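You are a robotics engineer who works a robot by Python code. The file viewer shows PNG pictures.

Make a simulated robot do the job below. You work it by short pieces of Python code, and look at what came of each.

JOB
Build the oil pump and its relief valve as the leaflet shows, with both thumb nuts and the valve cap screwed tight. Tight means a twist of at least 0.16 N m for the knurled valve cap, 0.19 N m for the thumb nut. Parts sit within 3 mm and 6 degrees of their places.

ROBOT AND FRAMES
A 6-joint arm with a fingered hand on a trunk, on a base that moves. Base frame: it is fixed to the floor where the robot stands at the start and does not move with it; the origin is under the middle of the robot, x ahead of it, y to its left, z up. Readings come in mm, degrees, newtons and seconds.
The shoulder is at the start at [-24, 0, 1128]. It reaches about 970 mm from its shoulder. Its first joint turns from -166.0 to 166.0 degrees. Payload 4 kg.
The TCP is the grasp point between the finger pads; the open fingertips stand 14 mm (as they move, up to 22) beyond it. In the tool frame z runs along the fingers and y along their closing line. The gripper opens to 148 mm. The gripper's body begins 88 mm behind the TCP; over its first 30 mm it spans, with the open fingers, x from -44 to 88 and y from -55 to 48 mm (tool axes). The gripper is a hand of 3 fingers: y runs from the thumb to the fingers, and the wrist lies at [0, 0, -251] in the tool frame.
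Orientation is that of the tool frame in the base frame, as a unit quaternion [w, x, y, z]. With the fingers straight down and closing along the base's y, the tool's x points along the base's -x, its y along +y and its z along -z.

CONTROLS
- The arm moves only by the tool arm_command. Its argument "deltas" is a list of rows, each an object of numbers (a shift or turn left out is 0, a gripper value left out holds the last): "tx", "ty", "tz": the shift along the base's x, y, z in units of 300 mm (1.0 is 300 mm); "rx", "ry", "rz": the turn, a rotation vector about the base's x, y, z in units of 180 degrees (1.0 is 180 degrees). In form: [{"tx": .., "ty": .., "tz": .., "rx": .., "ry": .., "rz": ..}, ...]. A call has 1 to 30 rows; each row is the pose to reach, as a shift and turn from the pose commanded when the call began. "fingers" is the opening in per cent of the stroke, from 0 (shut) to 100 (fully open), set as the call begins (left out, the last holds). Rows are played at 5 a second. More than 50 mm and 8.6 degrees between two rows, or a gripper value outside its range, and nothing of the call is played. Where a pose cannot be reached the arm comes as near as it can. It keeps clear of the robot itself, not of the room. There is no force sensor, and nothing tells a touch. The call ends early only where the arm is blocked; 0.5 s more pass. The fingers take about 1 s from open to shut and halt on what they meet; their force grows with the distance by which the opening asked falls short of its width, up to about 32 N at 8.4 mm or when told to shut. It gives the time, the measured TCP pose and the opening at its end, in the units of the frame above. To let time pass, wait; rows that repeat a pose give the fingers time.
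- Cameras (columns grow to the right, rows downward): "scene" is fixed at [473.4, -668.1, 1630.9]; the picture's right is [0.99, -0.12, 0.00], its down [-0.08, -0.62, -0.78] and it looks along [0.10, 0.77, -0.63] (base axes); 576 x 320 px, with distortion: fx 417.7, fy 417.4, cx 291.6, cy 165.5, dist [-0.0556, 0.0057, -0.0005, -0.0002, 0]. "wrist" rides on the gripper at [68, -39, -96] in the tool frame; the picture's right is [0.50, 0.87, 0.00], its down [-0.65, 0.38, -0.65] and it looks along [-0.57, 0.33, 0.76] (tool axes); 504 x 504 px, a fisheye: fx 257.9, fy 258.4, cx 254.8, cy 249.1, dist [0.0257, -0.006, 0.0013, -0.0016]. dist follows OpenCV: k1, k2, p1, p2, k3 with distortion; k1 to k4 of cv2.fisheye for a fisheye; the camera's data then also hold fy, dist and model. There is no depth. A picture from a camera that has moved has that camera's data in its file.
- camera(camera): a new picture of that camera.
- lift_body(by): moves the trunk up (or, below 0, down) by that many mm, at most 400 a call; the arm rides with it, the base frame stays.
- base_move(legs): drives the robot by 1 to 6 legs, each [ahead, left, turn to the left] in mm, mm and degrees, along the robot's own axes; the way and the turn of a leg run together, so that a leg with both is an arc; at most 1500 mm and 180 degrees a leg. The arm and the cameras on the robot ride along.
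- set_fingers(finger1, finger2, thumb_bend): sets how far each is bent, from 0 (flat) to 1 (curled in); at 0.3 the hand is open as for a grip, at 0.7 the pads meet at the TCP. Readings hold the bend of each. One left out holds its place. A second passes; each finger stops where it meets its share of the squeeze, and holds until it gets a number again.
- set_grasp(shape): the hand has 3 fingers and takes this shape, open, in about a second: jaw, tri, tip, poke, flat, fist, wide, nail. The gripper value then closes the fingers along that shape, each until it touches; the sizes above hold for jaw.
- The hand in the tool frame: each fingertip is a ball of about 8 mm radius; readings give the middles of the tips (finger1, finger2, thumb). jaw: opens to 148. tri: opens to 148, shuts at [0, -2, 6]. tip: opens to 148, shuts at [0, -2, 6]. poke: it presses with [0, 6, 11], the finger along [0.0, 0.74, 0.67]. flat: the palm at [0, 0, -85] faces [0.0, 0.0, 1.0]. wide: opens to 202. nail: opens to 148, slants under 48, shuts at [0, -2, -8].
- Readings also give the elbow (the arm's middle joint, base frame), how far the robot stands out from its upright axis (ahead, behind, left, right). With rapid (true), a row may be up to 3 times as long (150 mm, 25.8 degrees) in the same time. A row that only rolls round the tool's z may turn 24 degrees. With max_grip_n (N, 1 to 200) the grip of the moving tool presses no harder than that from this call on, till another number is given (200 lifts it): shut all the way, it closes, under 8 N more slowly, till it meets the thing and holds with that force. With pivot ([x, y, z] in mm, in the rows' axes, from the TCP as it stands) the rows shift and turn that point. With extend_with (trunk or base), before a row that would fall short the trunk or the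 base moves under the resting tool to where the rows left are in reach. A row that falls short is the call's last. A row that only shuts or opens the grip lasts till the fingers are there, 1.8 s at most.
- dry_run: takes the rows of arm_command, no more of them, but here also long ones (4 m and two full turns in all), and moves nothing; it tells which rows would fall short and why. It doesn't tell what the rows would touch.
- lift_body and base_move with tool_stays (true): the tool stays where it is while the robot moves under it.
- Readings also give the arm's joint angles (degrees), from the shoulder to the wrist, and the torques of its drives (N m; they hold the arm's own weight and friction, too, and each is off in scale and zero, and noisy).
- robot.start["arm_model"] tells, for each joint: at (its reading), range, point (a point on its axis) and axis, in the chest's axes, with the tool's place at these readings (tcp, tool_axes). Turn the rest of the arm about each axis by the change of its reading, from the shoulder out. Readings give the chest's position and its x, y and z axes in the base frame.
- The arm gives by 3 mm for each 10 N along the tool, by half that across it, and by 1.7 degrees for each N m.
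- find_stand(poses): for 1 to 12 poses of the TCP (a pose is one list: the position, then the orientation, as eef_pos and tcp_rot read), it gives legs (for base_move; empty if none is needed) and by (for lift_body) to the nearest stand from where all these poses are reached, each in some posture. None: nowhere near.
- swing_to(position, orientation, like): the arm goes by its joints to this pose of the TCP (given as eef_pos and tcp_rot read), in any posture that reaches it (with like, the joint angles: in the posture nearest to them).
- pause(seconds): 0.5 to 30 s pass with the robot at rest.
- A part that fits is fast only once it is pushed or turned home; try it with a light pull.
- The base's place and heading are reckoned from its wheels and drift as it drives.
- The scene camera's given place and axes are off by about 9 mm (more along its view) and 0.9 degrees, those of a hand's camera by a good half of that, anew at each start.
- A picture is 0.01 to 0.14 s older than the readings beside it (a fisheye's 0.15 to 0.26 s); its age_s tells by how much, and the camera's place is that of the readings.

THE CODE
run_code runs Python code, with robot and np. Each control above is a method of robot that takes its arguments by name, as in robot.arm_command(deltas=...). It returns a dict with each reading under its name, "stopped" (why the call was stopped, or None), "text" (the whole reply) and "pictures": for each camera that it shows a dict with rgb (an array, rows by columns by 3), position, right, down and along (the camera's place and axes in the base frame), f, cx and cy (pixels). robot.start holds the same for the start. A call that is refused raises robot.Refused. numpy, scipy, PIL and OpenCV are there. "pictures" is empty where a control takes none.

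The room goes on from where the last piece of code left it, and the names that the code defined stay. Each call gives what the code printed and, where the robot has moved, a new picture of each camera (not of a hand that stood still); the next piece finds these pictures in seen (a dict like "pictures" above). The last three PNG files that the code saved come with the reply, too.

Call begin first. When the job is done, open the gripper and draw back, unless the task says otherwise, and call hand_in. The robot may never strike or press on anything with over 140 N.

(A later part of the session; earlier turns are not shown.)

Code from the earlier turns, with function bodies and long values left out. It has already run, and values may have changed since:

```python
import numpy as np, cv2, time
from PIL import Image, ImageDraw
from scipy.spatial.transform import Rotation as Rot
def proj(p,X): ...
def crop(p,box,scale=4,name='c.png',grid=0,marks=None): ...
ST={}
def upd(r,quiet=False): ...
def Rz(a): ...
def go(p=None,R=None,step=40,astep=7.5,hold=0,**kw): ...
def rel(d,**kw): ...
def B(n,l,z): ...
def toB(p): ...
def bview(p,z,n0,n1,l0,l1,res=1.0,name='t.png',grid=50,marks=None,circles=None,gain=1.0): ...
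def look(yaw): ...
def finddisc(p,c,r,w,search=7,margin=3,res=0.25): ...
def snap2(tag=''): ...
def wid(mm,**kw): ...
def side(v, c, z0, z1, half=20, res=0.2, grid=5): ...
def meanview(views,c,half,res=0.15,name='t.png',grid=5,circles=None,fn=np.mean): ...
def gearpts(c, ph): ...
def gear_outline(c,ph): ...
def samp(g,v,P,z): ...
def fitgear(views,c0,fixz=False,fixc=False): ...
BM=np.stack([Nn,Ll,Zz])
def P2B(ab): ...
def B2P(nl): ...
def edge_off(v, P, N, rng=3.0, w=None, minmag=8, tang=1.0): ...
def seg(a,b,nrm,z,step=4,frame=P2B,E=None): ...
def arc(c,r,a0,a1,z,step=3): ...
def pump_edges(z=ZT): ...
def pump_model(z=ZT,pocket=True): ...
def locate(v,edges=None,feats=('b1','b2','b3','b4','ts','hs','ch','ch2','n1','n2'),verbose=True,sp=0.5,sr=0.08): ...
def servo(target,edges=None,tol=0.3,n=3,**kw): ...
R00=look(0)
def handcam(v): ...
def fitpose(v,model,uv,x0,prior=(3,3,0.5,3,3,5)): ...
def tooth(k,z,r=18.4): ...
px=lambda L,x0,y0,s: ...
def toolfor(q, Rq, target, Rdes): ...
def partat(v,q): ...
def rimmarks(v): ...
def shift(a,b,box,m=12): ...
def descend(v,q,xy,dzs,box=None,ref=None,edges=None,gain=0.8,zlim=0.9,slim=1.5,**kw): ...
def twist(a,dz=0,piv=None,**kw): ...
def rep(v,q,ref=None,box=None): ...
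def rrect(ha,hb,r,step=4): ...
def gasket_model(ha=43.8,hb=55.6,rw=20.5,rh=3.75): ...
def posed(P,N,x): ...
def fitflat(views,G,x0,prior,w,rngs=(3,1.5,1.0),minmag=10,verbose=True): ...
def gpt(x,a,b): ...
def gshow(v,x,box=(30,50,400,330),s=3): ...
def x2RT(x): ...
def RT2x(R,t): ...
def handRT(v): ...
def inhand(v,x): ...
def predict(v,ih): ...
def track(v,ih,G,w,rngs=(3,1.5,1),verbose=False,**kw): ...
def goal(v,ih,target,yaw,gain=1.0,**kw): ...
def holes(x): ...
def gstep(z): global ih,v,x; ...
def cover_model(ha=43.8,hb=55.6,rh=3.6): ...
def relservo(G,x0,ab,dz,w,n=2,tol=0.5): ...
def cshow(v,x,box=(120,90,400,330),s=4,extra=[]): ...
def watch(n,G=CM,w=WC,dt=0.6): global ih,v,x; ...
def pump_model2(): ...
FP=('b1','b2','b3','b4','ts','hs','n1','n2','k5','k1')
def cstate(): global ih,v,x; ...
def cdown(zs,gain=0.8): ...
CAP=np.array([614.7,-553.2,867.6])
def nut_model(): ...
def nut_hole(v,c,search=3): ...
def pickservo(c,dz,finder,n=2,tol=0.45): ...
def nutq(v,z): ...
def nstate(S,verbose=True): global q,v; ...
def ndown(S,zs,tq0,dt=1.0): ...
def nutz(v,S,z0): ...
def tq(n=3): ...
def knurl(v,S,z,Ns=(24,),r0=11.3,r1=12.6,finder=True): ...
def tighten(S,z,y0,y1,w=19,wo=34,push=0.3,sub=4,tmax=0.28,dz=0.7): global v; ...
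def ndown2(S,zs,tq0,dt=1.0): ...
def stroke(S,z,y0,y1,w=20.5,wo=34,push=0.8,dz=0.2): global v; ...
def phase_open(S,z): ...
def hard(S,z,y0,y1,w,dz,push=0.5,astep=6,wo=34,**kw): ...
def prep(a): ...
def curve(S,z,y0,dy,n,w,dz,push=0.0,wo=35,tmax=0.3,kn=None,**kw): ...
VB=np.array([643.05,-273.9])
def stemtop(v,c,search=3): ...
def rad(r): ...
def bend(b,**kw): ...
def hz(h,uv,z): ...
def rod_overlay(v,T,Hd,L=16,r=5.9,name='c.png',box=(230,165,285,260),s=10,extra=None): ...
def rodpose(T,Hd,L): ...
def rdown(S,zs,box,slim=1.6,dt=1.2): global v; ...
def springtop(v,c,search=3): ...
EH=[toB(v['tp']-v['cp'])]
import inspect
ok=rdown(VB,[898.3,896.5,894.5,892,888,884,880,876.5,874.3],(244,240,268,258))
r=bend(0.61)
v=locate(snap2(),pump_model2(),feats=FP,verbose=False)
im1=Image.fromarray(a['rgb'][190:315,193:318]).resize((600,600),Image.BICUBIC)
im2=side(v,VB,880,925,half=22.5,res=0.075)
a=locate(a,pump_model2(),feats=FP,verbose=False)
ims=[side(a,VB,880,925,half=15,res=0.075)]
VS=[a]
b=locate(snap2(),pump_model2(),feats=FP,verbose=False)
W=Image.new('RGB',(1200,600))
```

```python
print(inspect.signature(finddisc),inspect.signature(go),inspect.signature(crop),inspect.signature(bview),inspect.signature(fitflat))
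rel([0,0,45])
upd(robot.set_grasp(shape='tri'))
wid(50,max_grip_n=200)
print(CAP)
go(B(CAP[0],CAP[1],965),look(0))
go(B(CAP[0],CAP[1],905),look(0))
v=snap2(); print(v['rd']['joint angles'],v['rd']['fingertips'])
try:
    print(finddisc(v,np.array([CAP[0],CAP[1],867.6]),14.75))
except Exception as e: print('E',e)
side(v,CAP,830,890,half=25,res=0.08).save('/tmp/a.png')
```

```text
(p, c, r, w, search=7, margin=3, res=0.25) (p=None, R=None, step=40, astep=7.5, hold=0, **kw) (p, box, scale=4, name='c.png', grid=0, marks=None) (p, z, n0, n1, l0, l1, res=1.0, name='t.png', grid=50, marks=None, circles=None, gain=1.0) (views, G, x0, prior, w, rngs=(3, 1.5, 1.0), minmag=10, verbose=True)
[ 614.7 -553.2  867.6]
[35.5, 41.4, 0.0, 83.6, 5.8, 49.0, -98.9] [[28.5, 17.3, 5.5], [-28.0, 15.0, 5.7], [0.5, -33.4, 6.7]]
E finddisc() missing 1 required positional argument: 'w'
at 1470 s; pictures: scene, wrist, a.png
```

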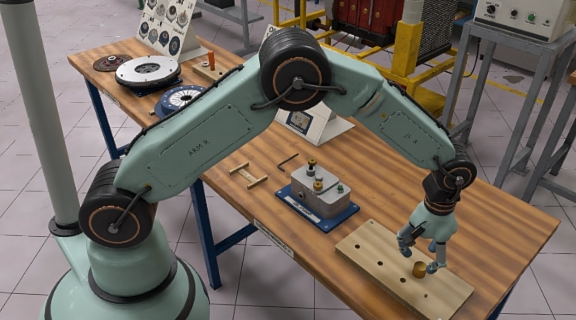

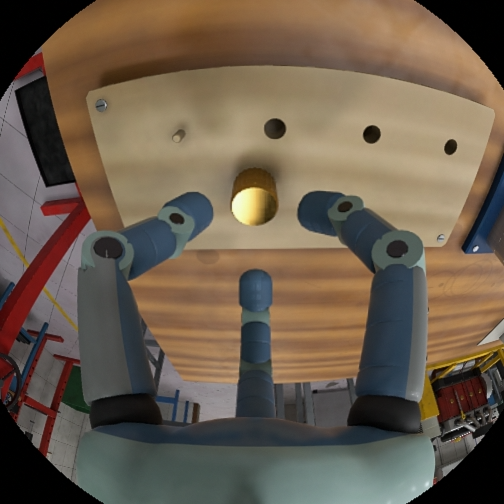

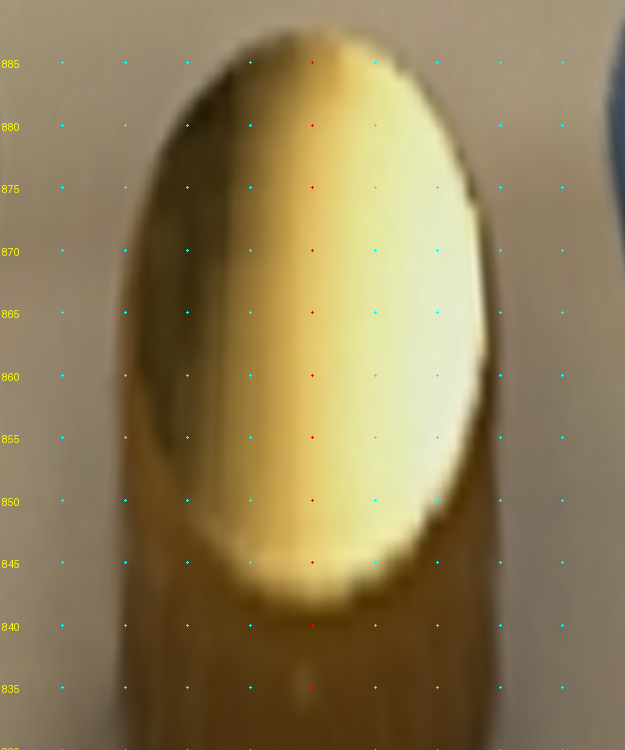

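```python
VC=[v]
for y in (-90,-180):
    go(B(CAP[0],CAP[1],905),look(y),astep=8); VC.append(snap2())
go(B(CAP[0],CAP[1],905),look(-90),astep=8)
def topv(v,c,z,half=22,res=0.11,circ=(14.75,)):
    ns=np.arange(half,-half,-res); ls=np.arange(half,-half,-res); Lg,Ng=np.meshgrid(ls,ns)
    X=np.array([B(c[0],c[1],z)])+Ng.reshape(-1,1)*BM[0]+Lg.reshape(-1,1)*BM[1]
    uv=proj(v,X).reshape(Ng.shape+(2,)).astype(np.float32)
    im=Image.fromarray(cv2.remap(v['rgb'],uv[...,0],uv[...,1],cv2.INTER_CUBIC)); d=ImageDraw.Draw(im); m=half/res
    for r in circ:
        for t in np.radians(np.arange(0,360,6)): d.point((m+r/res*np.cos(t),m+r/res*np.sin(t)),fill=(0,255,255))
    d.line([m-4,m,m+4,m],fill=(255,0,0)); d.line([m,m-4,m,m+4],fill=(255,0,0))
    return im
def row(ims,name='/tmp/a.png',per=None):
    per=per or len(ims); w=max(i.size[0] for i in ims); h=max(i.size[1] for i in ims); W=Image.new('RGB',(w*per,h*((len(ims)+per-1)//per)))
    for k,i in enumerate(ims): W.paste(i,(w*(k%per),h*(k//per)))
    W.save(name)
row([topv(a,CAP,867.6) for a in VC]+[topv(a,CAP,840) for a in VC],per=3)
```

```text
at 1479 s; pictures: scene, wrist, a.png
```

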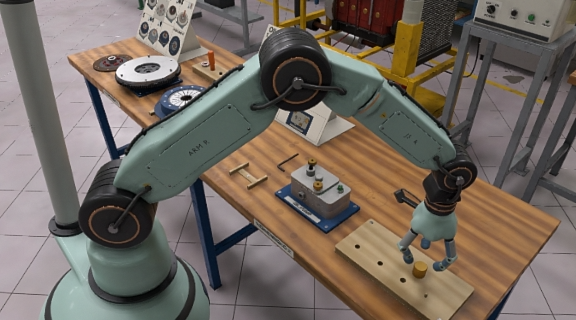

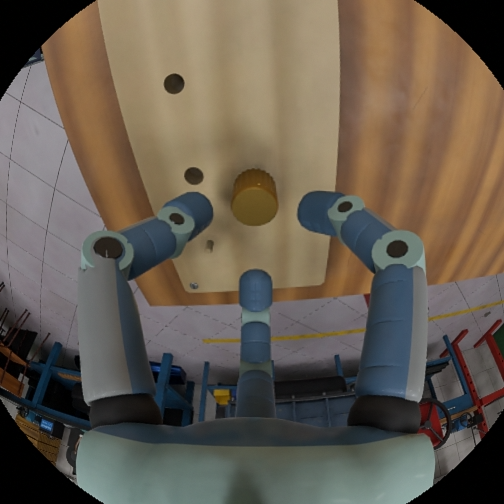

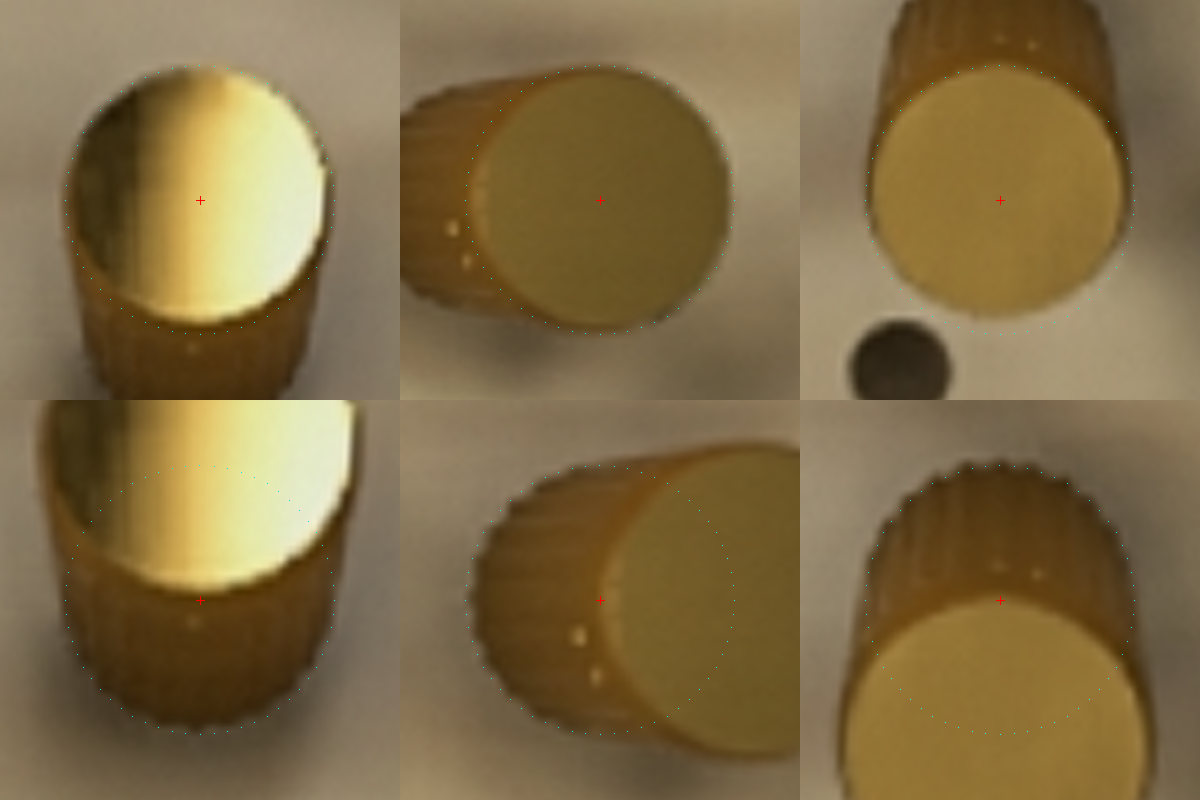

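```python
from scipy.optimize import least_squares
from scipy.ndimage import gaussian_filter1d as gf, map_coordinates as mc
def capedges(v,c,r=13.9,dr=1.8,step=4):
    img=v['rgb'].astype(float); th=np.radians(np.arange(0,360,step)); rr=np.arange(r-dr,r+dr,0.1)
    P=np.stack([c[0]+np.outer(np.cos(th),rr),c[1]+np.outer(np.sin(th),rr)],-1).reshape(-1,2)
    X=np.array([B(0,0,c[2])])+P[:,:1]*BM[0]+P[:,1:]*BM[1]
    uv=proj(v,X); S=np.stack([mc(img[...,k],[uv[:,1],uv[:,0]],order=3).reshape(len(th),len(rr)) for k in range(3)],-1)
    G=np.linalg.norm(gf(S,2,axis=1,order=1),axis=2); k=G[:,2:-2].argmax(1)+2; m=G[np.arange(len(th)),k]
    return th,rr[k],m
def capfit(v,c,r=13.9,freer=True):
    c=np.array(c,float)
    for dr in (2.5,1.5,1.1):
        th,re,m=capedges(v,c,r,dr); w=np.clip(m/1.0,0,1)
        f=lambda x:w*(re-x[0]*np.cos(th)-x[1]*np.sin(th)-(x[2] if freer else r))
        s=least_squares(f,[0,0,r],loss='cauchy',f_scale=0.15); c[:2]+=s.x[:2]
        if freer: r=s.x[2]
    return c,r,np.median(np.abs(s.fun))
for z in (866.5,867,867.6):
    print(z,[ (np.round(o[0],2),round(o[1],2),round(o[2],2)) for o in [capfit(a,[615.3,-553.1,z]) for a in VC]])
```

```text
866.5 [(array([ 616.08, -552.88,  866.5 ]), np.float64(14.05), np.float64(0.12)), (array([ 614.83, -554.16,  866.5 ]), np.float64(14.48), np.float64(0.33)), (array([ 614.68, -552.79,  866.5 ]), np.float64(13.94), np.float64(0.1))]
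867 [(array([ 615.76, -552.86,  867.  ]), np.float64(14.01), np.float64(0.11)), (array([ 615.09, -553.88,  867.  ]), np.float64(14.32), np.float64(0.24)), (array([ 615.01, -552.8 ,  867.  ]), np.float64(13.89), np.float64(0.11))]
867.6 [(array([ 615.37, -552.85,  867.6 ]), np.float64(13.96), np.float64(0.11)), (array([ 614.85, -553.49,  867.6 ]), np.float64(14.35), np.float64(0.31)), (array([ 615.38, -552.79,  867.6 ]), np.float64(13.83), np.float64(0.11))]
at 1479 s; pictures: none, as the robot has not moved
```

```python
CAP=np.array([615.38,-552.82,867.6])
go(B(CAP[0],CAP[1],900),look(0),astep=8); wid(40,max_grip_n=200)
def capf(v,c):
    cc,r,s=capfit(v,c,13.9,freer=False); return cc,s
v,qq=pickservo(CAP,20,capf,n=1)
rel([0,0,-12],step=6); v=snap2(); print(capf(v,CAP),toB(v['tp']),v['rd']['joint torques'])
rel([0,0,-8],step=4)
v,qq=pickservo(CAP,-2.5,capf,n=2); print(qq,toB(v['tp']),v['rd']['joint torques'],v['rd']['fingertips'])
Image.fromarray(v['rgb'][150:350,155:355]).resize((800,800),Image.BICUBIC).save('/tmp/a.png')
```

```text
err [ -1.55  -0.06 -12.55] score 0.11
  err [-0.51  0.05  1.38] score 0.10
(array([ 614.86, -553.14,  867.6 ]), np.float64(0.10721550038325844)) [ 614.29 -552.62  874.8 ] [2.32, -25.34, 0.25, -6.61, -0.04, 0.27, 0.0]
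  err [ 1.19 -0.56 -2.61] score 0.12
  err [-1.04  0.08 -0.52] score 0.11
  err [-0.39  0.79  0.57] score 0.12
[ 614.93 -552.02  867.6 ] [ 615.32 -552.81  864.53] [2.15, -25.53, 0.06, -6.58, -0.04, 0.27, -0.01] [[23.0, 14.5, 5.2], [-24.0, 14.2, 5.6], [0.7, -28.4, 5.7]]
at 1489 s; pictures: scene, wrist, a.png
```

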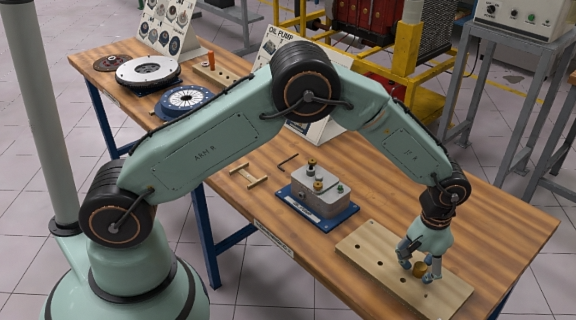

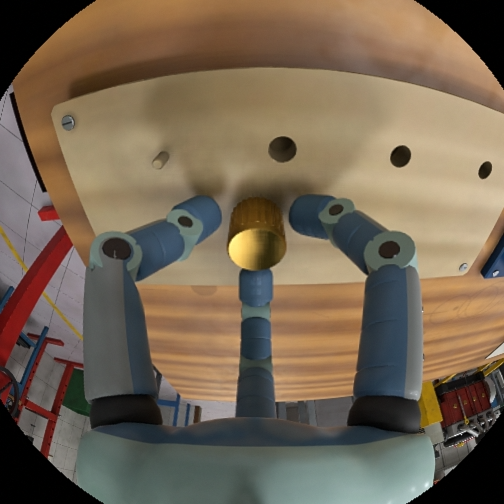

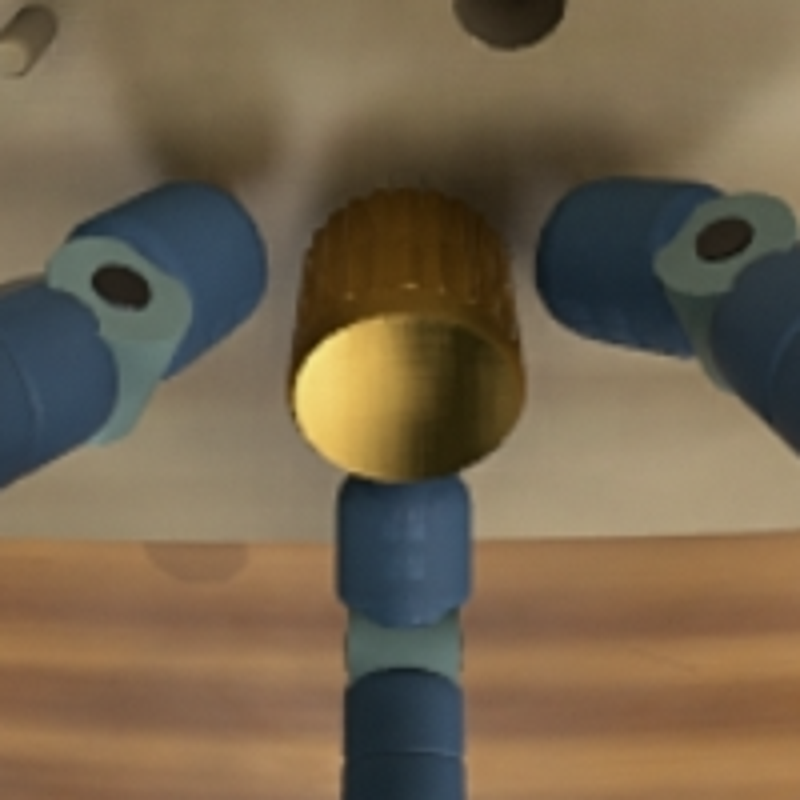

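```python
t0=tq(1)
r=wid(32,max_grip_n=200); r=wid(25,max_grip_n=200); print(r['grip_width'],r['fingertips'],np.array(r['joint torques'])-t0)
v1=snap2(); c1=capfit(v1,CAP,13.9); print(c1,toB(v1['tp']))
rel([0,0,6],step=3); v2=snap2(); dz=toB(v2['tp']-v1['tp']); c2=capfit(v2,c1[0]+dz,13.9); print(c2,toB(v2['tp']),shift(v1,v2,(228,225,288,272),8))
rel([0,0,20],step=6); v3=snap2(); dz=toB(v3['tp']-v1['tp']); c3=capfit(v3,c1[0]+dz,13.9); print(c3,toB(v3['tp']),shift(v1,v3,(228,225,288,272),8),v3['rd']['fingertips'])
row([Image.fromarray(a['rgb'][180:290,202:312]).resize((440,440),Image.BICUBIC) for a in (v1,v2,v3)])
```

```text
32.3 [[16.9, 9.7, 2.6], [-15.9, 9.2, 3.8], [-0.2, -20.0, 3.5]] [ 0.1  -0.56 -0.07  0.    0.   -0.01  0.  ]
(array([ 615.31, -552.88,  867.6 ]), np.float64(14.001118894638076), np.float64(0.10655359160171951)) [ 615.32 -552.81  864.23]
(array([ 615.62, -553.38,  873.39]), np.float64(13.997946869125656), np.float64(0.10329185416051434)) [ 615.65 -553.34  870.02] [ 0.03 -0.01  1.  ]
(array([ 615.07, -553.28,  893.81]), np.float64(13.995072424539952), np.float64(0.10792541089614893)) [ 615.25 -553.32  890.43] [ 0.15 -0.19  0.99] [[16.9, 9.7, 2.6], [-15.8, 10.1, 4.0], [-0.2, -20.0, 3.5]]
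at 1495 s; pictures: scene, wrist, a.png
```

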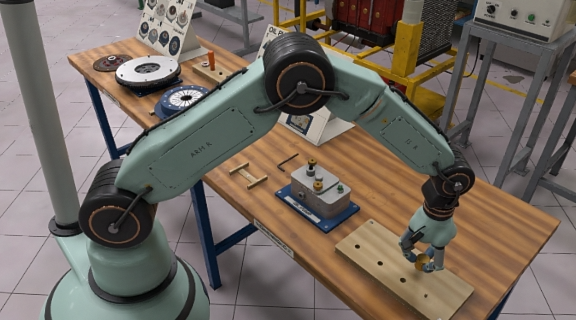

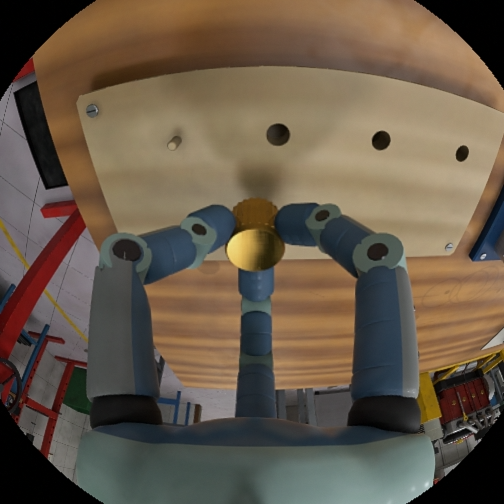

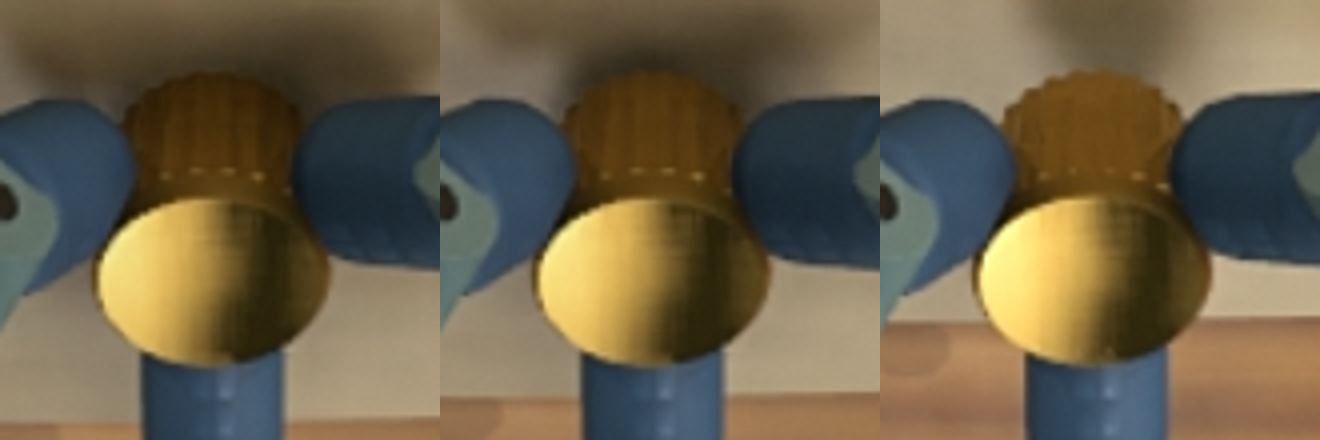

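```python
Rrel1=BM@v1['tR']@R00.T@BM.T
ctop=c1[0]; qt=Rrel1.T@(ctop-toB(v1['tp'])); q=Rrel1.T@(ctop-[0,0,27.6]-toB(v1['tp'])); Rq=Rrel1.T
print(qt,q,np.degrees(Rot.from_matrix(Rq).as_rotvec()))
go(B(CAP[0],CAP[1],975),look(0),step=15)
go(B(VB[0],VB[1],975),look(0),step=25)
go(B(VB[0],VB[1],955),look(0),step=10)
v=locate(snap2(),pump_model2(),feats=FP,verbose=False)
print(shift(v1,v,(228,225,288,272),8),toB(v['tp']),toB(v['tp']-v['cp']),v['rd']['fingertips'],v['rd']['joint torques'])
ct=partat(v,qt); print(ct,capfit(v,ct,13.9))
Rrel=BM@v['tR']@R00.T@BM.T; print('cap axis',(Rrel@Rq)[:,2])
Image.fromarray(v['rgb'][150:350,155:355]).resize((800,800),Image.BICUBIC).save('/tmp/a.png')
```

```text
[-0.   -0.09  3.37] [ -0.02   0.   -24.23] [0.18 0.04 0.02]
[ 2.56 -1.13  0.88] [ 644.5  -273.6   955.62] [1.45 0.3  0.62] [[16.9, 9.7, 2.6], [-15.7, 8.2, 4.1], [-0.2, -20.0, 3.5]] [0.8, -21.86, 0.21, -6.93, -0.03, 0.3, -0.02]
[ 644.49 -273.68  958.99] (array([ 644.42, -273.55,  958.99]), np.float64(14.035252007751344), np.float64(0.09681749250846039))
cap axis [-0. -0.  1.]
at 1501 s; pictures: scene, wrist, a.png
```

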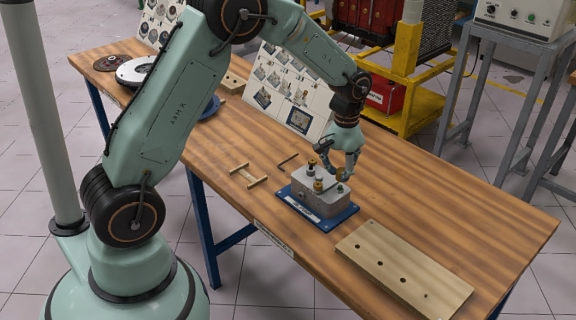

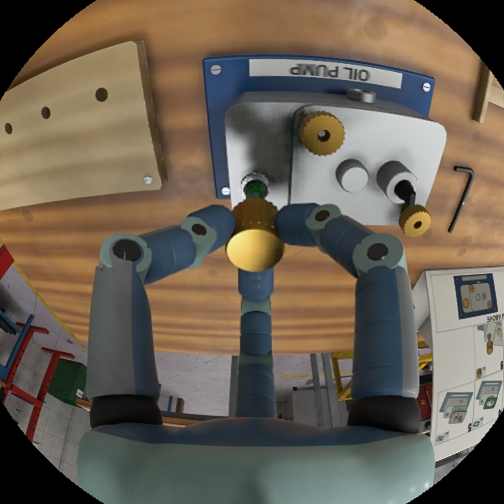

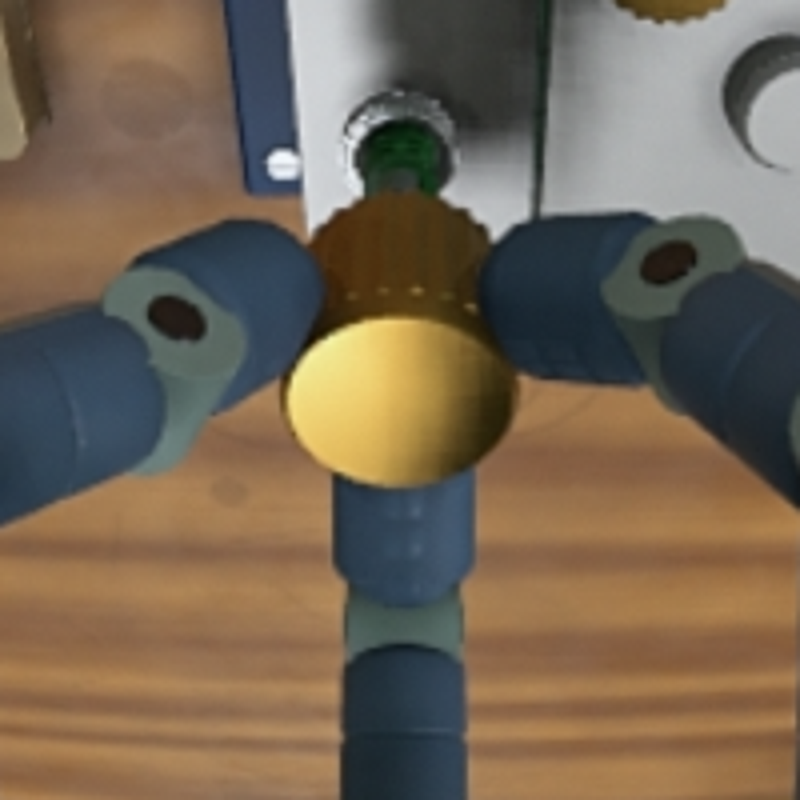

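```python
YAW=90
def capstate(v):
    ct=partat(v,qt); cf,r,s=capfit(v,ct,14.0); return ct,cf-ct,r
def cmove(S,z,yaw,step=2.5,astep=6,pr=True):
    global v
    e=np.mean(EH[-4:],0)
    p,R=toolfor(q,np.eye(3),[S[0],S[1],z],Rz(yaw))
    go(B(*(p-[e[0],e[1],0])),look(yaw),step=step,astep=astep); v=locate(snap2(),pump_model2(),feats=FP,verbose=False); d=toB(v['tp']-v['cp']); EH.append(d)
    ct,sl,r=capstate(v); p=partat(v,q)
    if pr: print('yaw',yaw,'cmd %.1f'%z,'bot',p,'-axis',p[:2]-S,'slip',sl[:2],'r %.2f'%r,'ez %.2f'%d[2],v['rd']['joint torques'])
    return sl
go(B(VB[0],VB[1],955),look(YAW),astep=8)
EH=[]
v=locate(snap2(),pump_model2(),feats=FP,verbose=True); EH.append(toB(v['tp']-v['cp'])); print(v['rd']['joint angles'])
for z in (924,918,914,911,908):
    sl=cmove(VB,z,YAW,step=4)
    if np.linalg.norm(sl)>0.6: break
Image.fromarray(v['rgb'][150:350,155:355]).resize((800,800),Image.BICUBIC).save('/tmp/a.png')
```

```text
loc: tcp [ 645.09 -274.04  954.95] -cmd [ 2.04 -0.14 -0.05] -read [ 0.39  0.24 -0.37] rot-cmd [ 0.01 -0.02  0.16] n 26 ['b2', 'b4', 'ts'] rms 0.36
[6.8, 26.5, 0.0, 100.0, 1.2, 46.2, -157.3]
yaw 90 cmd 924.0 bot [ 641.72 -273.82  924.17] -axis [-1.33  0.08] slip [-0.12  0.21] r 14.05 ez 0.17 [0.73, -21.78, 0.14, -6.91, -0.01, 0.24, 0.02]
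yaw 90 cmd 918.0 bot [ 641.96 -273.7   917.82] -axis [-1.09  0.2 ] slip [-0.08  0.2 ] r 14.04 ez -0.18 [0.74, -21.63, 0.17, -6.78, -0.04, 0.24, 0.0]
yaw 90 cmd 914.0 bot [ 642.8  -272.99  913.78] -axis [-0.25  0.91] slip [-0.18  0.03] r 14.04 ez -0.22 [0.77, -21.96, 0.21, -6.65, -0.05, 0.24, -0.01]
yaw 90 cmd 911.0 bot [ 643.58 -273.62  910.93] -axis [0.53 0.28] slip [-0.27  0.19] r 14.04 ez -0.07 [0.81, -22.18, 0.04, -6.7, -0.05, 0.25, -0.01]
yaw 90 cmd 908.0 bot [ 643.64 -273.65  908.53] -axis [0.59 0.25] slip [-0.28  0.18] r 14.02 ez 0.53 [0.76, -22.11, 0.12, -6.68, -0.05, 0.26, 0.0]
at 1510 s; pictures: scene, wrist, a.png
```

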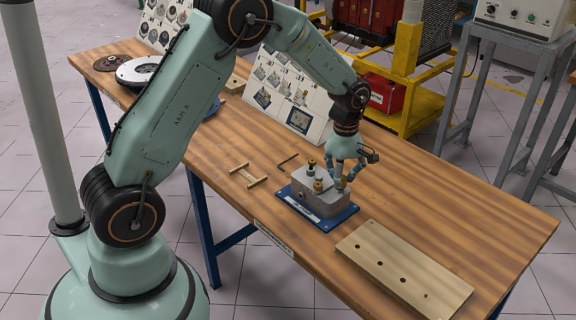

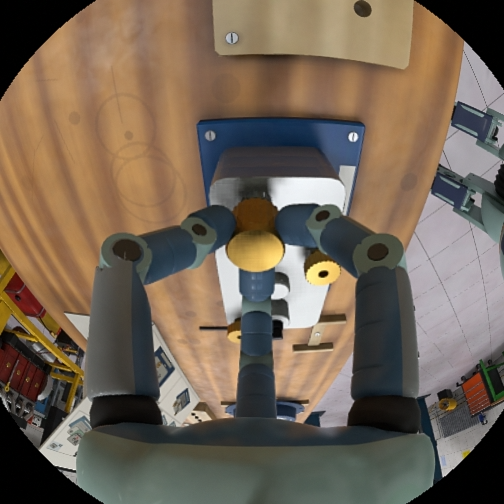

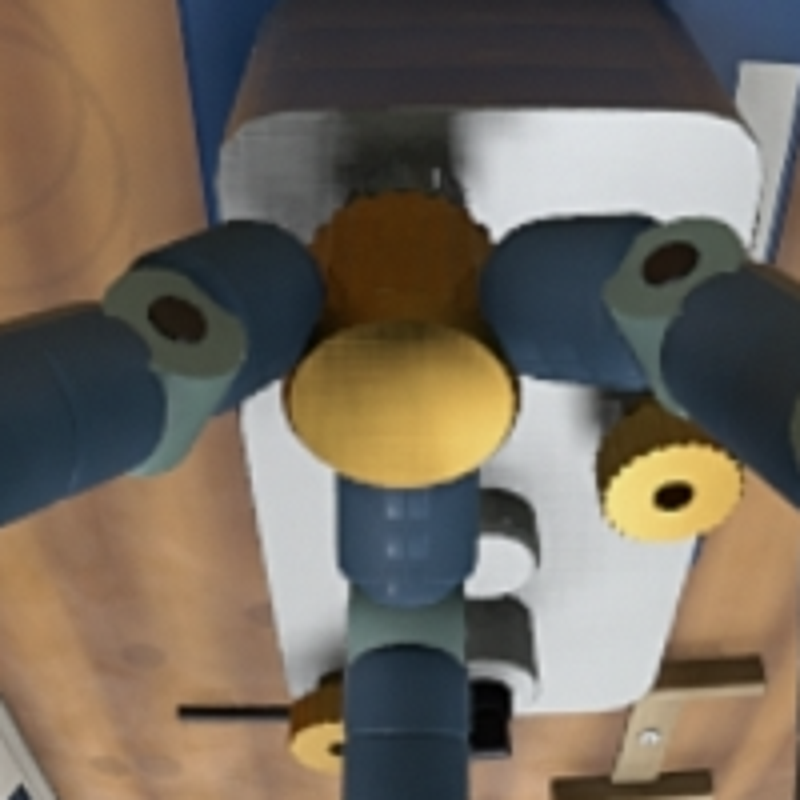

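```python
tq0=v['rd']['joint torques'][1]
for z in (906,904,902,900,898.5,897.3,896.1,895,894):
    sl=cmove(VB,z,YAW,step=2.5)
    if np.linalg.norm(sl[:2]-[-0.25,0.18])>0.45 or v['rd']['joint torques'][1]>tq0+1.2: print('contact'); break
Image.fromarray(v['rgb'][150:350,155:355]).resize((800,800),Image.BICUBIC).save('/tmp/a.png')
```

```text
yaw 90 cmd 906.0 bot [ 643.74 -273.65  906.31] -axis [0.69 0.25] slip [-0.29  0.18] r 14.05 ez 0.31 [0.8, -22.01, 0.12, -6.61, -0.03, 0.25, -0.01]
yaw 90 cmd 904.0 bot [ 643.07 -274.37  903.82] -axis [ 0.02 -0.47] slip [-0.12  0.24] r 14.02 ez -0.18 [0.65, -21.98, 0.16, -6.61, -0.03, 0.26, -0.01]
yaw 90 cmd 902.0 bot [ 643.06 -274.4   901.96] -axis [ 0.01 -0.5 ] slip [-0.14  0.23] r 14.04 ez -0.04 [0.76, -21.99, 0.25, -6.6, -0.07, 0.22, -0.01]
yaw 90 cmd 900.0 bot [ 643.12 -274.24  900.53] -axis [ 0.07 -0.34] slip [-0.13  0.24] r 14.02 ez 0.53 [0.79, -21.97, 0.14, -6.66, -0.05, 0.23, -0.01]
yaw 90 cmd 898.5 bot [ 642.45 -273.51  898.39] -axis [-0.6   0.39] slip [-0.16  0.21] r 14.01 ez -0.11 [0.85, -22.0, 0.16, -6.6, -0.05, 0.26, 0.0]
yaw 90 cmd 897.3 bot [ 642.61 -273.62  897.36] -axis [-0.44  0.28] slip [-0.13  0.22] r 14.02 ez 0.06 [0.79, -22.15, 0.16, -6.6, -0.03, 0.24, -0.02]
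yaw 90 cmd 896.1 bot [ 642.73 -273.58  896.1 ] -axis [-0.32  0.32] slip [-0.16  0.23] r 14.01 ez -0.00 [0.8, -22.09, 0.14, -6.42, -0.06, 0.32, -0.02]
yaw 90 cmd 895.0 bot [ 643.27 -273.69  894.21] -axis [0.22 0.21] slip [-0.52  0.37] r 13.98 ez -0.79 [1.75, -23.4, 0.06, -7.53, -0.35, -0.21, -0.01]
yaw 90 cmd 894.0 bot [ 643.47 -273.79  894.05] -axis [0.42 0.11] slip [-0.61  0.46] r 13.99 ez 0.05 [2.26, -22.32, 0.3, -6.33, -0.54, 0.26, -0.05]
contact
at 1519 s; pictures: scene, wrist, a.png
```

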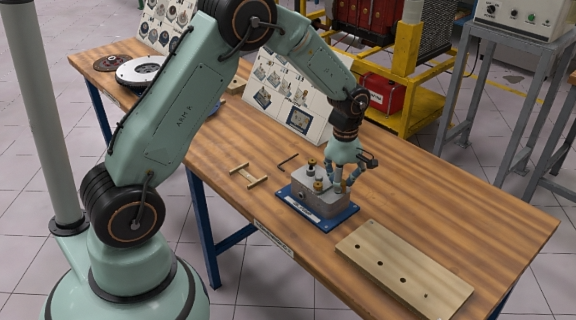

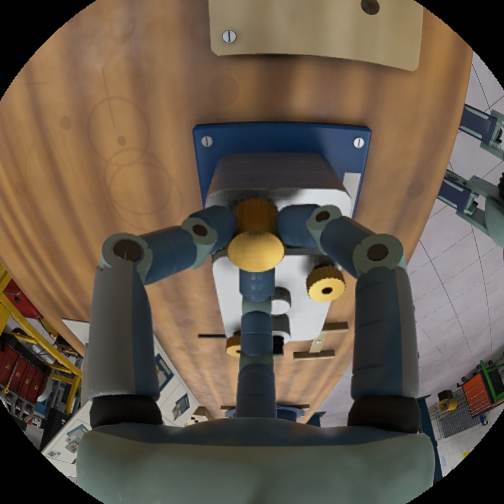

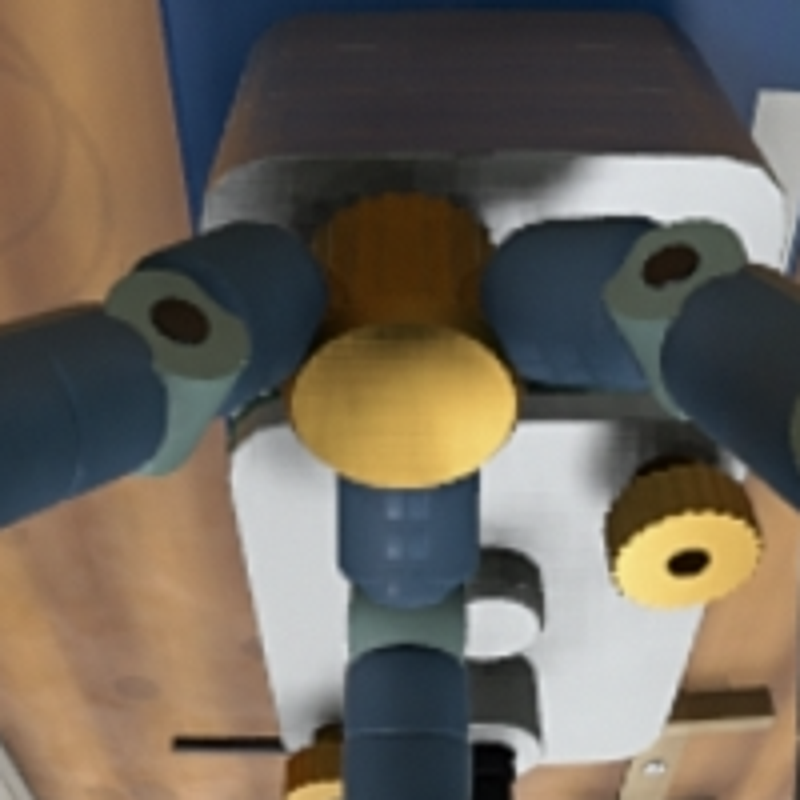

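```python
P0=toB(ST['cp']); print(P0)
def cturn(P,yaw,astep=6):
    global v
    r=go(B(*P),look(yaw),astep=astep); j=r['joint torques'][6]; v=locate(snap2(),pump_model2(),feats=FP,verbose=False)
    ct,sl,rr=capstate(v); T=v['rd']['joint torques']
    print('yaw',yaw,'P',P,'bot',partat(v,q),'slip',sl[:2],'r %.2f'%rr,'J7 %.2f'%j,T,v['rd']['grip_width'])
    return T
P=P0+[-0.2,-0.4,0]
for yaw in (70,45,15,-15):
    T=cturn(P,yaw)
    if T[6]>0.2 or abs(T[1]+22)>6: break
Image.fromarray(v['rgb'][150:350,155:355]).resize((800,800),Image.BICUBIC).save('/tmp/a.png')
```

```text
[ 642.01 -274.49  918.23]
yaw 70 P [ 641.81 -274.89  918.23] bot [ 643.57 -273.88  894.27] slip [-0.39  0.66] r 14.00 J7 0.03 [2.38, -21.7, 0.05, -6.08, -0.48, 0.4, 0.02] 32.0
yaw 45 P [ 641.81 -274.89  918.23] bot [ 643.46 -274.35  893.76] slip [-0.14  0.86] r 13.97 J7 0.01 [2.61, -22.04, 0.25, -6.15, -0.51, 0.54, 0.01] 31.9
yaw 15 P [ 641.81 -274.89  918.23] bot [ 643.54 -274.5   893.62] slip [0.15 0.62] r 13.99 J7 0.04 [0.53, -21.9, 0.12, -6.49, 0.02, 0.24, -0.01] 31.9
yaw -15 P [ 641.81 -274.89  918.23] bot [ 643.2  -274.52  893.73] slip [0.4  0.42] r 13.96 J7 0.02 [0.8, -21.93, 0.25, -6.34, 0.0, 0.3, -0.06] 31.9
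at 1526 s; pictures: scene, wrist, a.png
```

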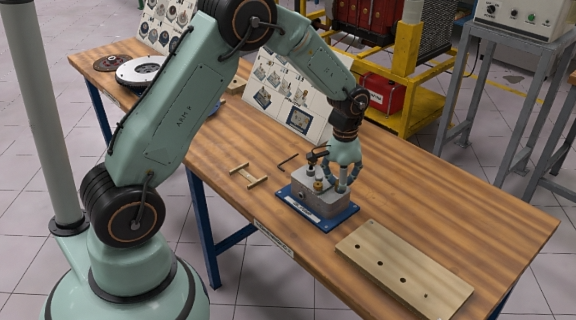

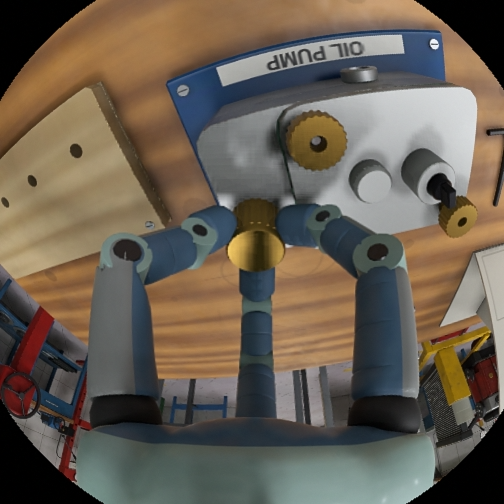

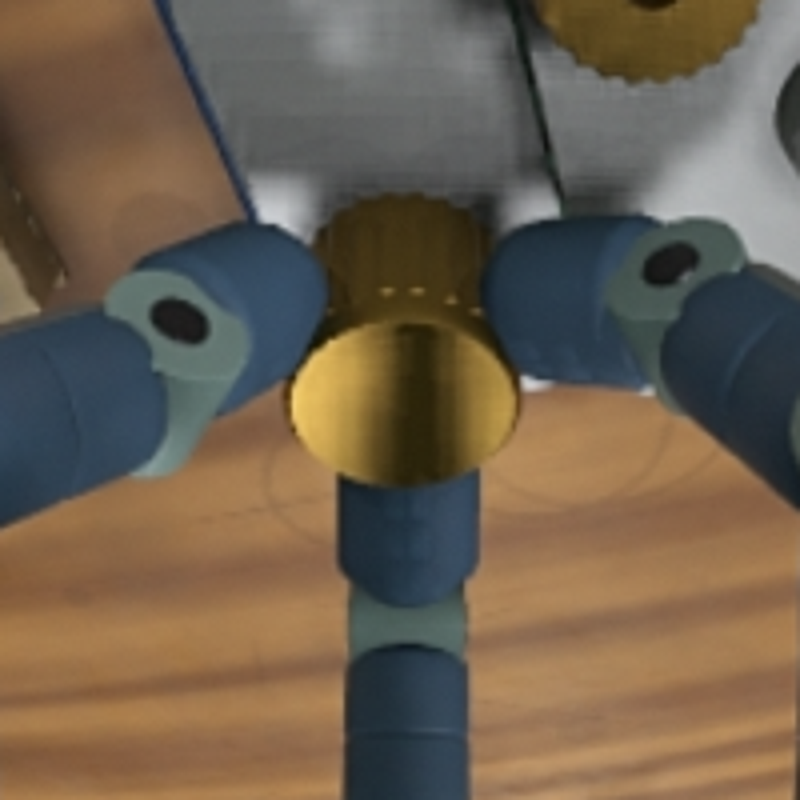

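```python
for yaw,dz in ((-45,-0.7),(-75,-0.5),(-105,-0.3),(-135,-0.2),(-165,-0.2),(-195,-0.1),(-222,-0.1)):
    if v['rd']['joint torques'][1]<-19.5: P=P+[0,0,dz]
    T=cturn(P,yaw)
    if T[6]>0.2 or abs(T[1]+22)>8: break
print(v['rd']['joint angles'])
Image.fromarray(v['rgb'][150:350,155:355]).resize((800,800),Image.BICUBIC).save('/tmp/a.png')
```

```text
yaw -45 P [ 641.81 -274.89  917.53] bot [ 643.35 -274.33  893.82] slip [ 0.43 -0.  ] r 14.01 J7 0.03 [0.72, -21.86, 0.12, -6.18, 0.03, 0.23, -0.01] 31.7
yaw -75 P [ 641.81 -274.89  917.03] bot [ 642.81 -274.23  893.26] slip [0.39 0.16] r 14.32 J7 0.02 [0.73, -21.37, 0.18, -6.17, 0.02, 0.26, -0.03] 31.7
yaw -105 P [ 641.81 -274.89  916.73] bot [ 642.39 -274.5   893.11] slip [0.77 0.02] r 14.41 J7 0.03 [2.02, -19.89, 0.1, -5.02, -0.33, 0.65, 0.01] 31.8
yaw -135 P [ 641.81 -274.89  916.53] bot [ 642.47 -274.07  893.17] slip [-0.24 -0.11] r 14.16 J7 0.04 [0.72, -20.14, 0.15, -5.64, -0.01, 0.25, -0.02] 31.8
yaw -165 P [ 641.81 -274.89  916.33] bot [ 642.23 -273.97  892.8 ] slip [-0.16 -0.21] r 14.03 J7 0.01 [0.87, -21.91, 0.31, -6.27, -0.03, 0.15, -0.01] 31.8
yaw -195 P [ 641.81 -274.89  916.23] bot [ 642.22 -273.87  892.58] slip [-0.35 -0.2 ] r 14.07 J7 0.03 [0.86, -20.07, 0.11, -5.53, -0.06, 0.29, -0.03] 31.9
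yaw -222 P [ 641.81 -274.89  916.13] bot [ 642.65 -273.35  892.57] slip [-0.34  0.1 ] r 14.03 J7 0.05 [0.74, -21.15, 0.1, -6.18, -0.01, 0.24, 0.01] 31.8
[6.8, 29.8, 0.0, 101.6, 1.5, 41.1, 154.3]
at 1539 s; pictures: scene, wrist, a.png
```

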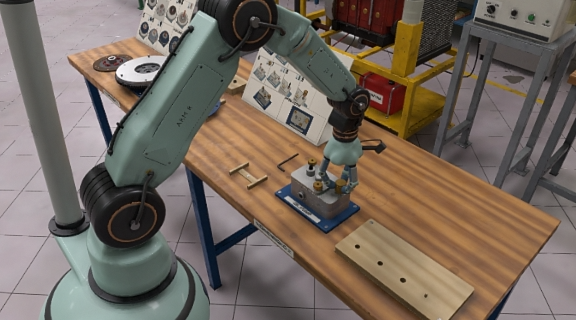

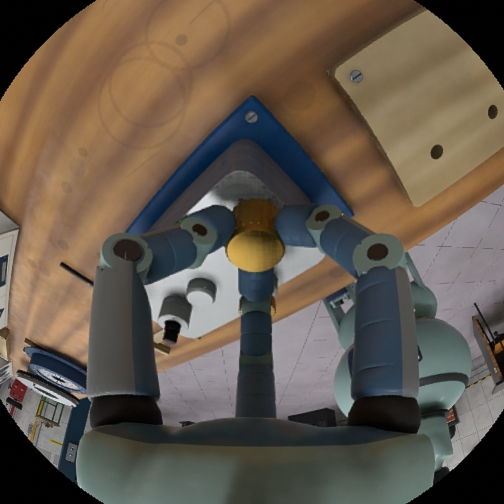

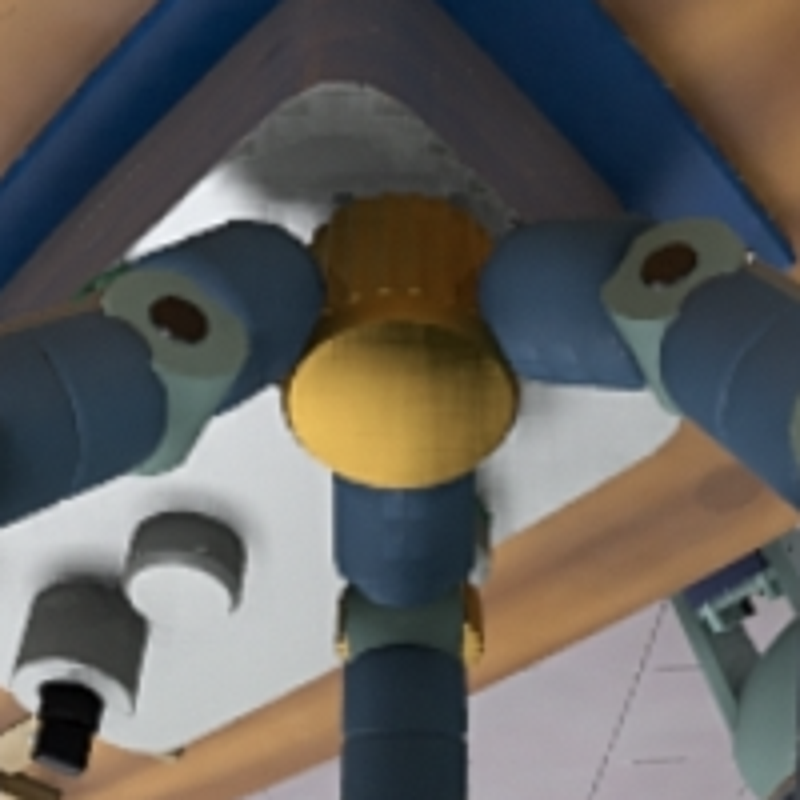

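```python
T=cturn(P+[0,0,2.2],-222)
T=cturn(P+[0,0,0.5],-222)
r=wid(36,max_grip_n=200); print(r['joint torques'],r['fingertips'])
rel([0,0,22],step=8)
go(B(P[0],P[1],940),look(0),astep=8.4)
v=locate(snap2(),pump_model2(),feats=FP,verbose=False)
def capz(v,S,z):
    # height from a single view, the axis being known
    C=toB(v['position']); c,r,s=capfit(v,[S[0],S[1],z],13.95,freer=False); d=c[:2]-C[:2]; u=d/np.linalg.norm(d)
    t=((np.array(S)-C[:2])@u)/(d@u); return C[2]+t*(z-C[2]),(c[:2]-S)@np.array([-u[1],u[0]]),s
print(capz(v,VB,920.2))
va=v
go(B(P[0],P[1],940),look(-180),astep=8.4); vb=locate(snap2(),pump_model2(),feats=FP,verbose=False); print(capz(vb,VB,920.2))
go(B(P[0],P[1],940),look(90),astep=8.4); v=locate(snap2(),pump_model2(),feats=FP,verbose=False); print(capz(v,VB,920.2))
row([side(a,VB,870,935,half=22,res=0.11) for a in (va,vb,v)])
```

```text
yaw -222 P [ 641.81 -274.89  918.33] bot [ 642.86 -273.39  892.74] slip [-0.55 -0.41] r 14.21 J7 -0.03 [1.69, -23.47, 0.09, -7.81, -0.24, -0.38, -0.01] 31.8
yaw -222 P [ 641.81 -274.89  916.63] bot [ 642.74 -273.51  892.5 ] slip [-0.46  0.08] r 13.98 J7 0.04 [1.05, -22.18, 0.19, -6.96, -0.1, 0.02, 0.01] 31.8
[0.64, -20.52, 0.17, -6.03, -0.04, 0.19, 0.02] [[18.6, 11.6, 4.2], [-17.3, 11.4, 3.6], [0.1, -22.7, 4.1]]
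(np.float64(920.9914800759711), np.float64(-0.0008303513283866437), np.float64(0.21323033578514838))
(np.float64(921.0866115381722), np.float64(-0.15419132004579758), np.float64(0.18384293207950897))
(np.float64(921.3513750625702), np.float64(0.13366726911764537), np.float64(0.10486978338899444))
at 1553 s; pictures: scene, wrist, a.png
```

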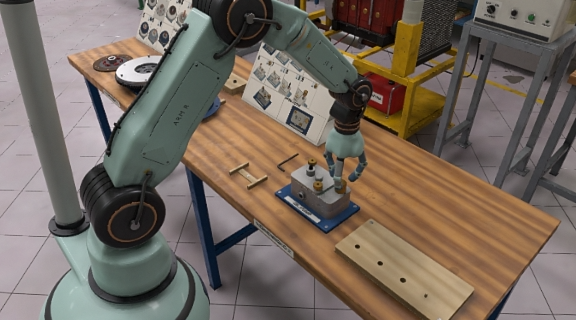

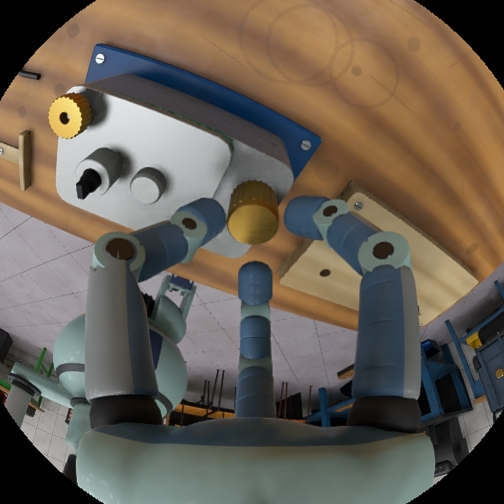

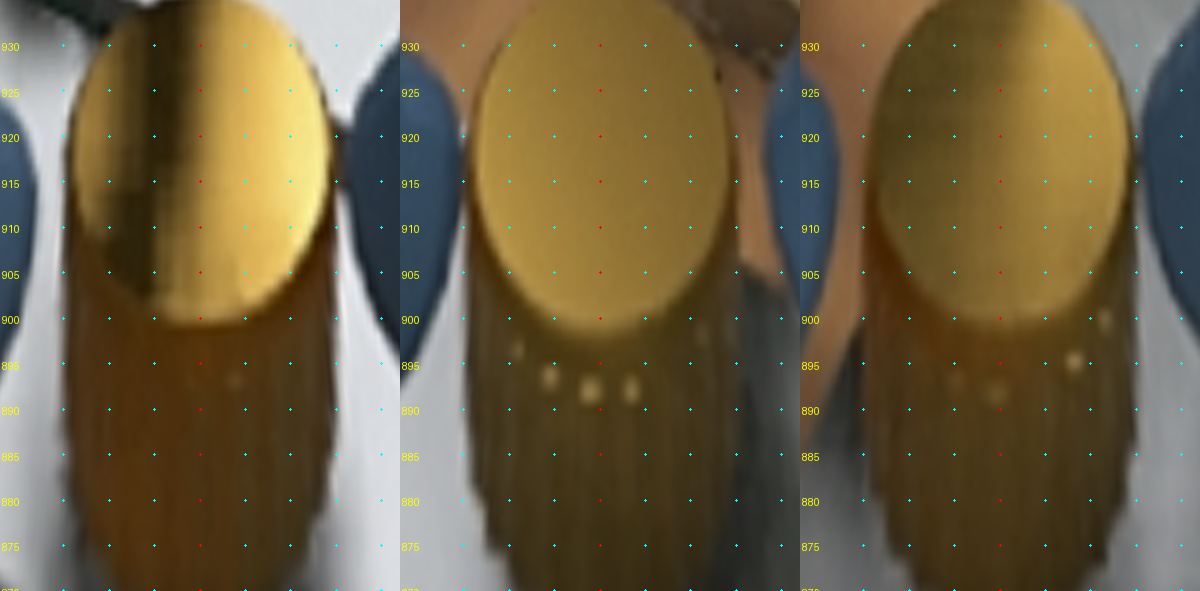

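```python
def yawof(R):
    Rr=BM@R@R00.T@BM.T; return np.degrees(np.arctan2(Rr[1,0],Rr[0,0]))
for a in (va,vb,v): print(a['rd']['time'],a['rd']['joint angles'],yawof(a['tR']),yawof(a['cR']),toB(a['tp']),a['rd']['stopped'])
print(yawof(ST['cR']),toB(ST['cp']),[k for k in ST])
import dis
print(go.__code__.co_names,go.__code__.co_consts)
```

```text
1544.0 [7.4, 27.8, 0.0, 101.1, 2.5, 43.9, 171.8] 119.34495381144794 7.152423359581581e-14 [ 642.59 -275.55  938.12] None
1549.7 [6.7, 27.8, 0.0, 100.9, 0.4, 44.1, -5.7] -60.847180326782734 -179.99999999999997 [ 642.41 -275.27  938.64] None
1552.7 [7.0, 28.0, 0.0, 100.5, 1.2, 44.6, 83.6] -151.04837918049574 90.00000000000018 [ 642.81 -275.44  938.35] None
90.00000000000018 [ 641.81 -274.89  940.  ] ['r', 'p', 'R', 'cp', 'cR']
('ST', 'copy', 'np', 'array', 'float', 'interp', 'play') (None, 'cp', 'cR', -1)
at 1553 s; pictures: none, as the robot has not moved
```

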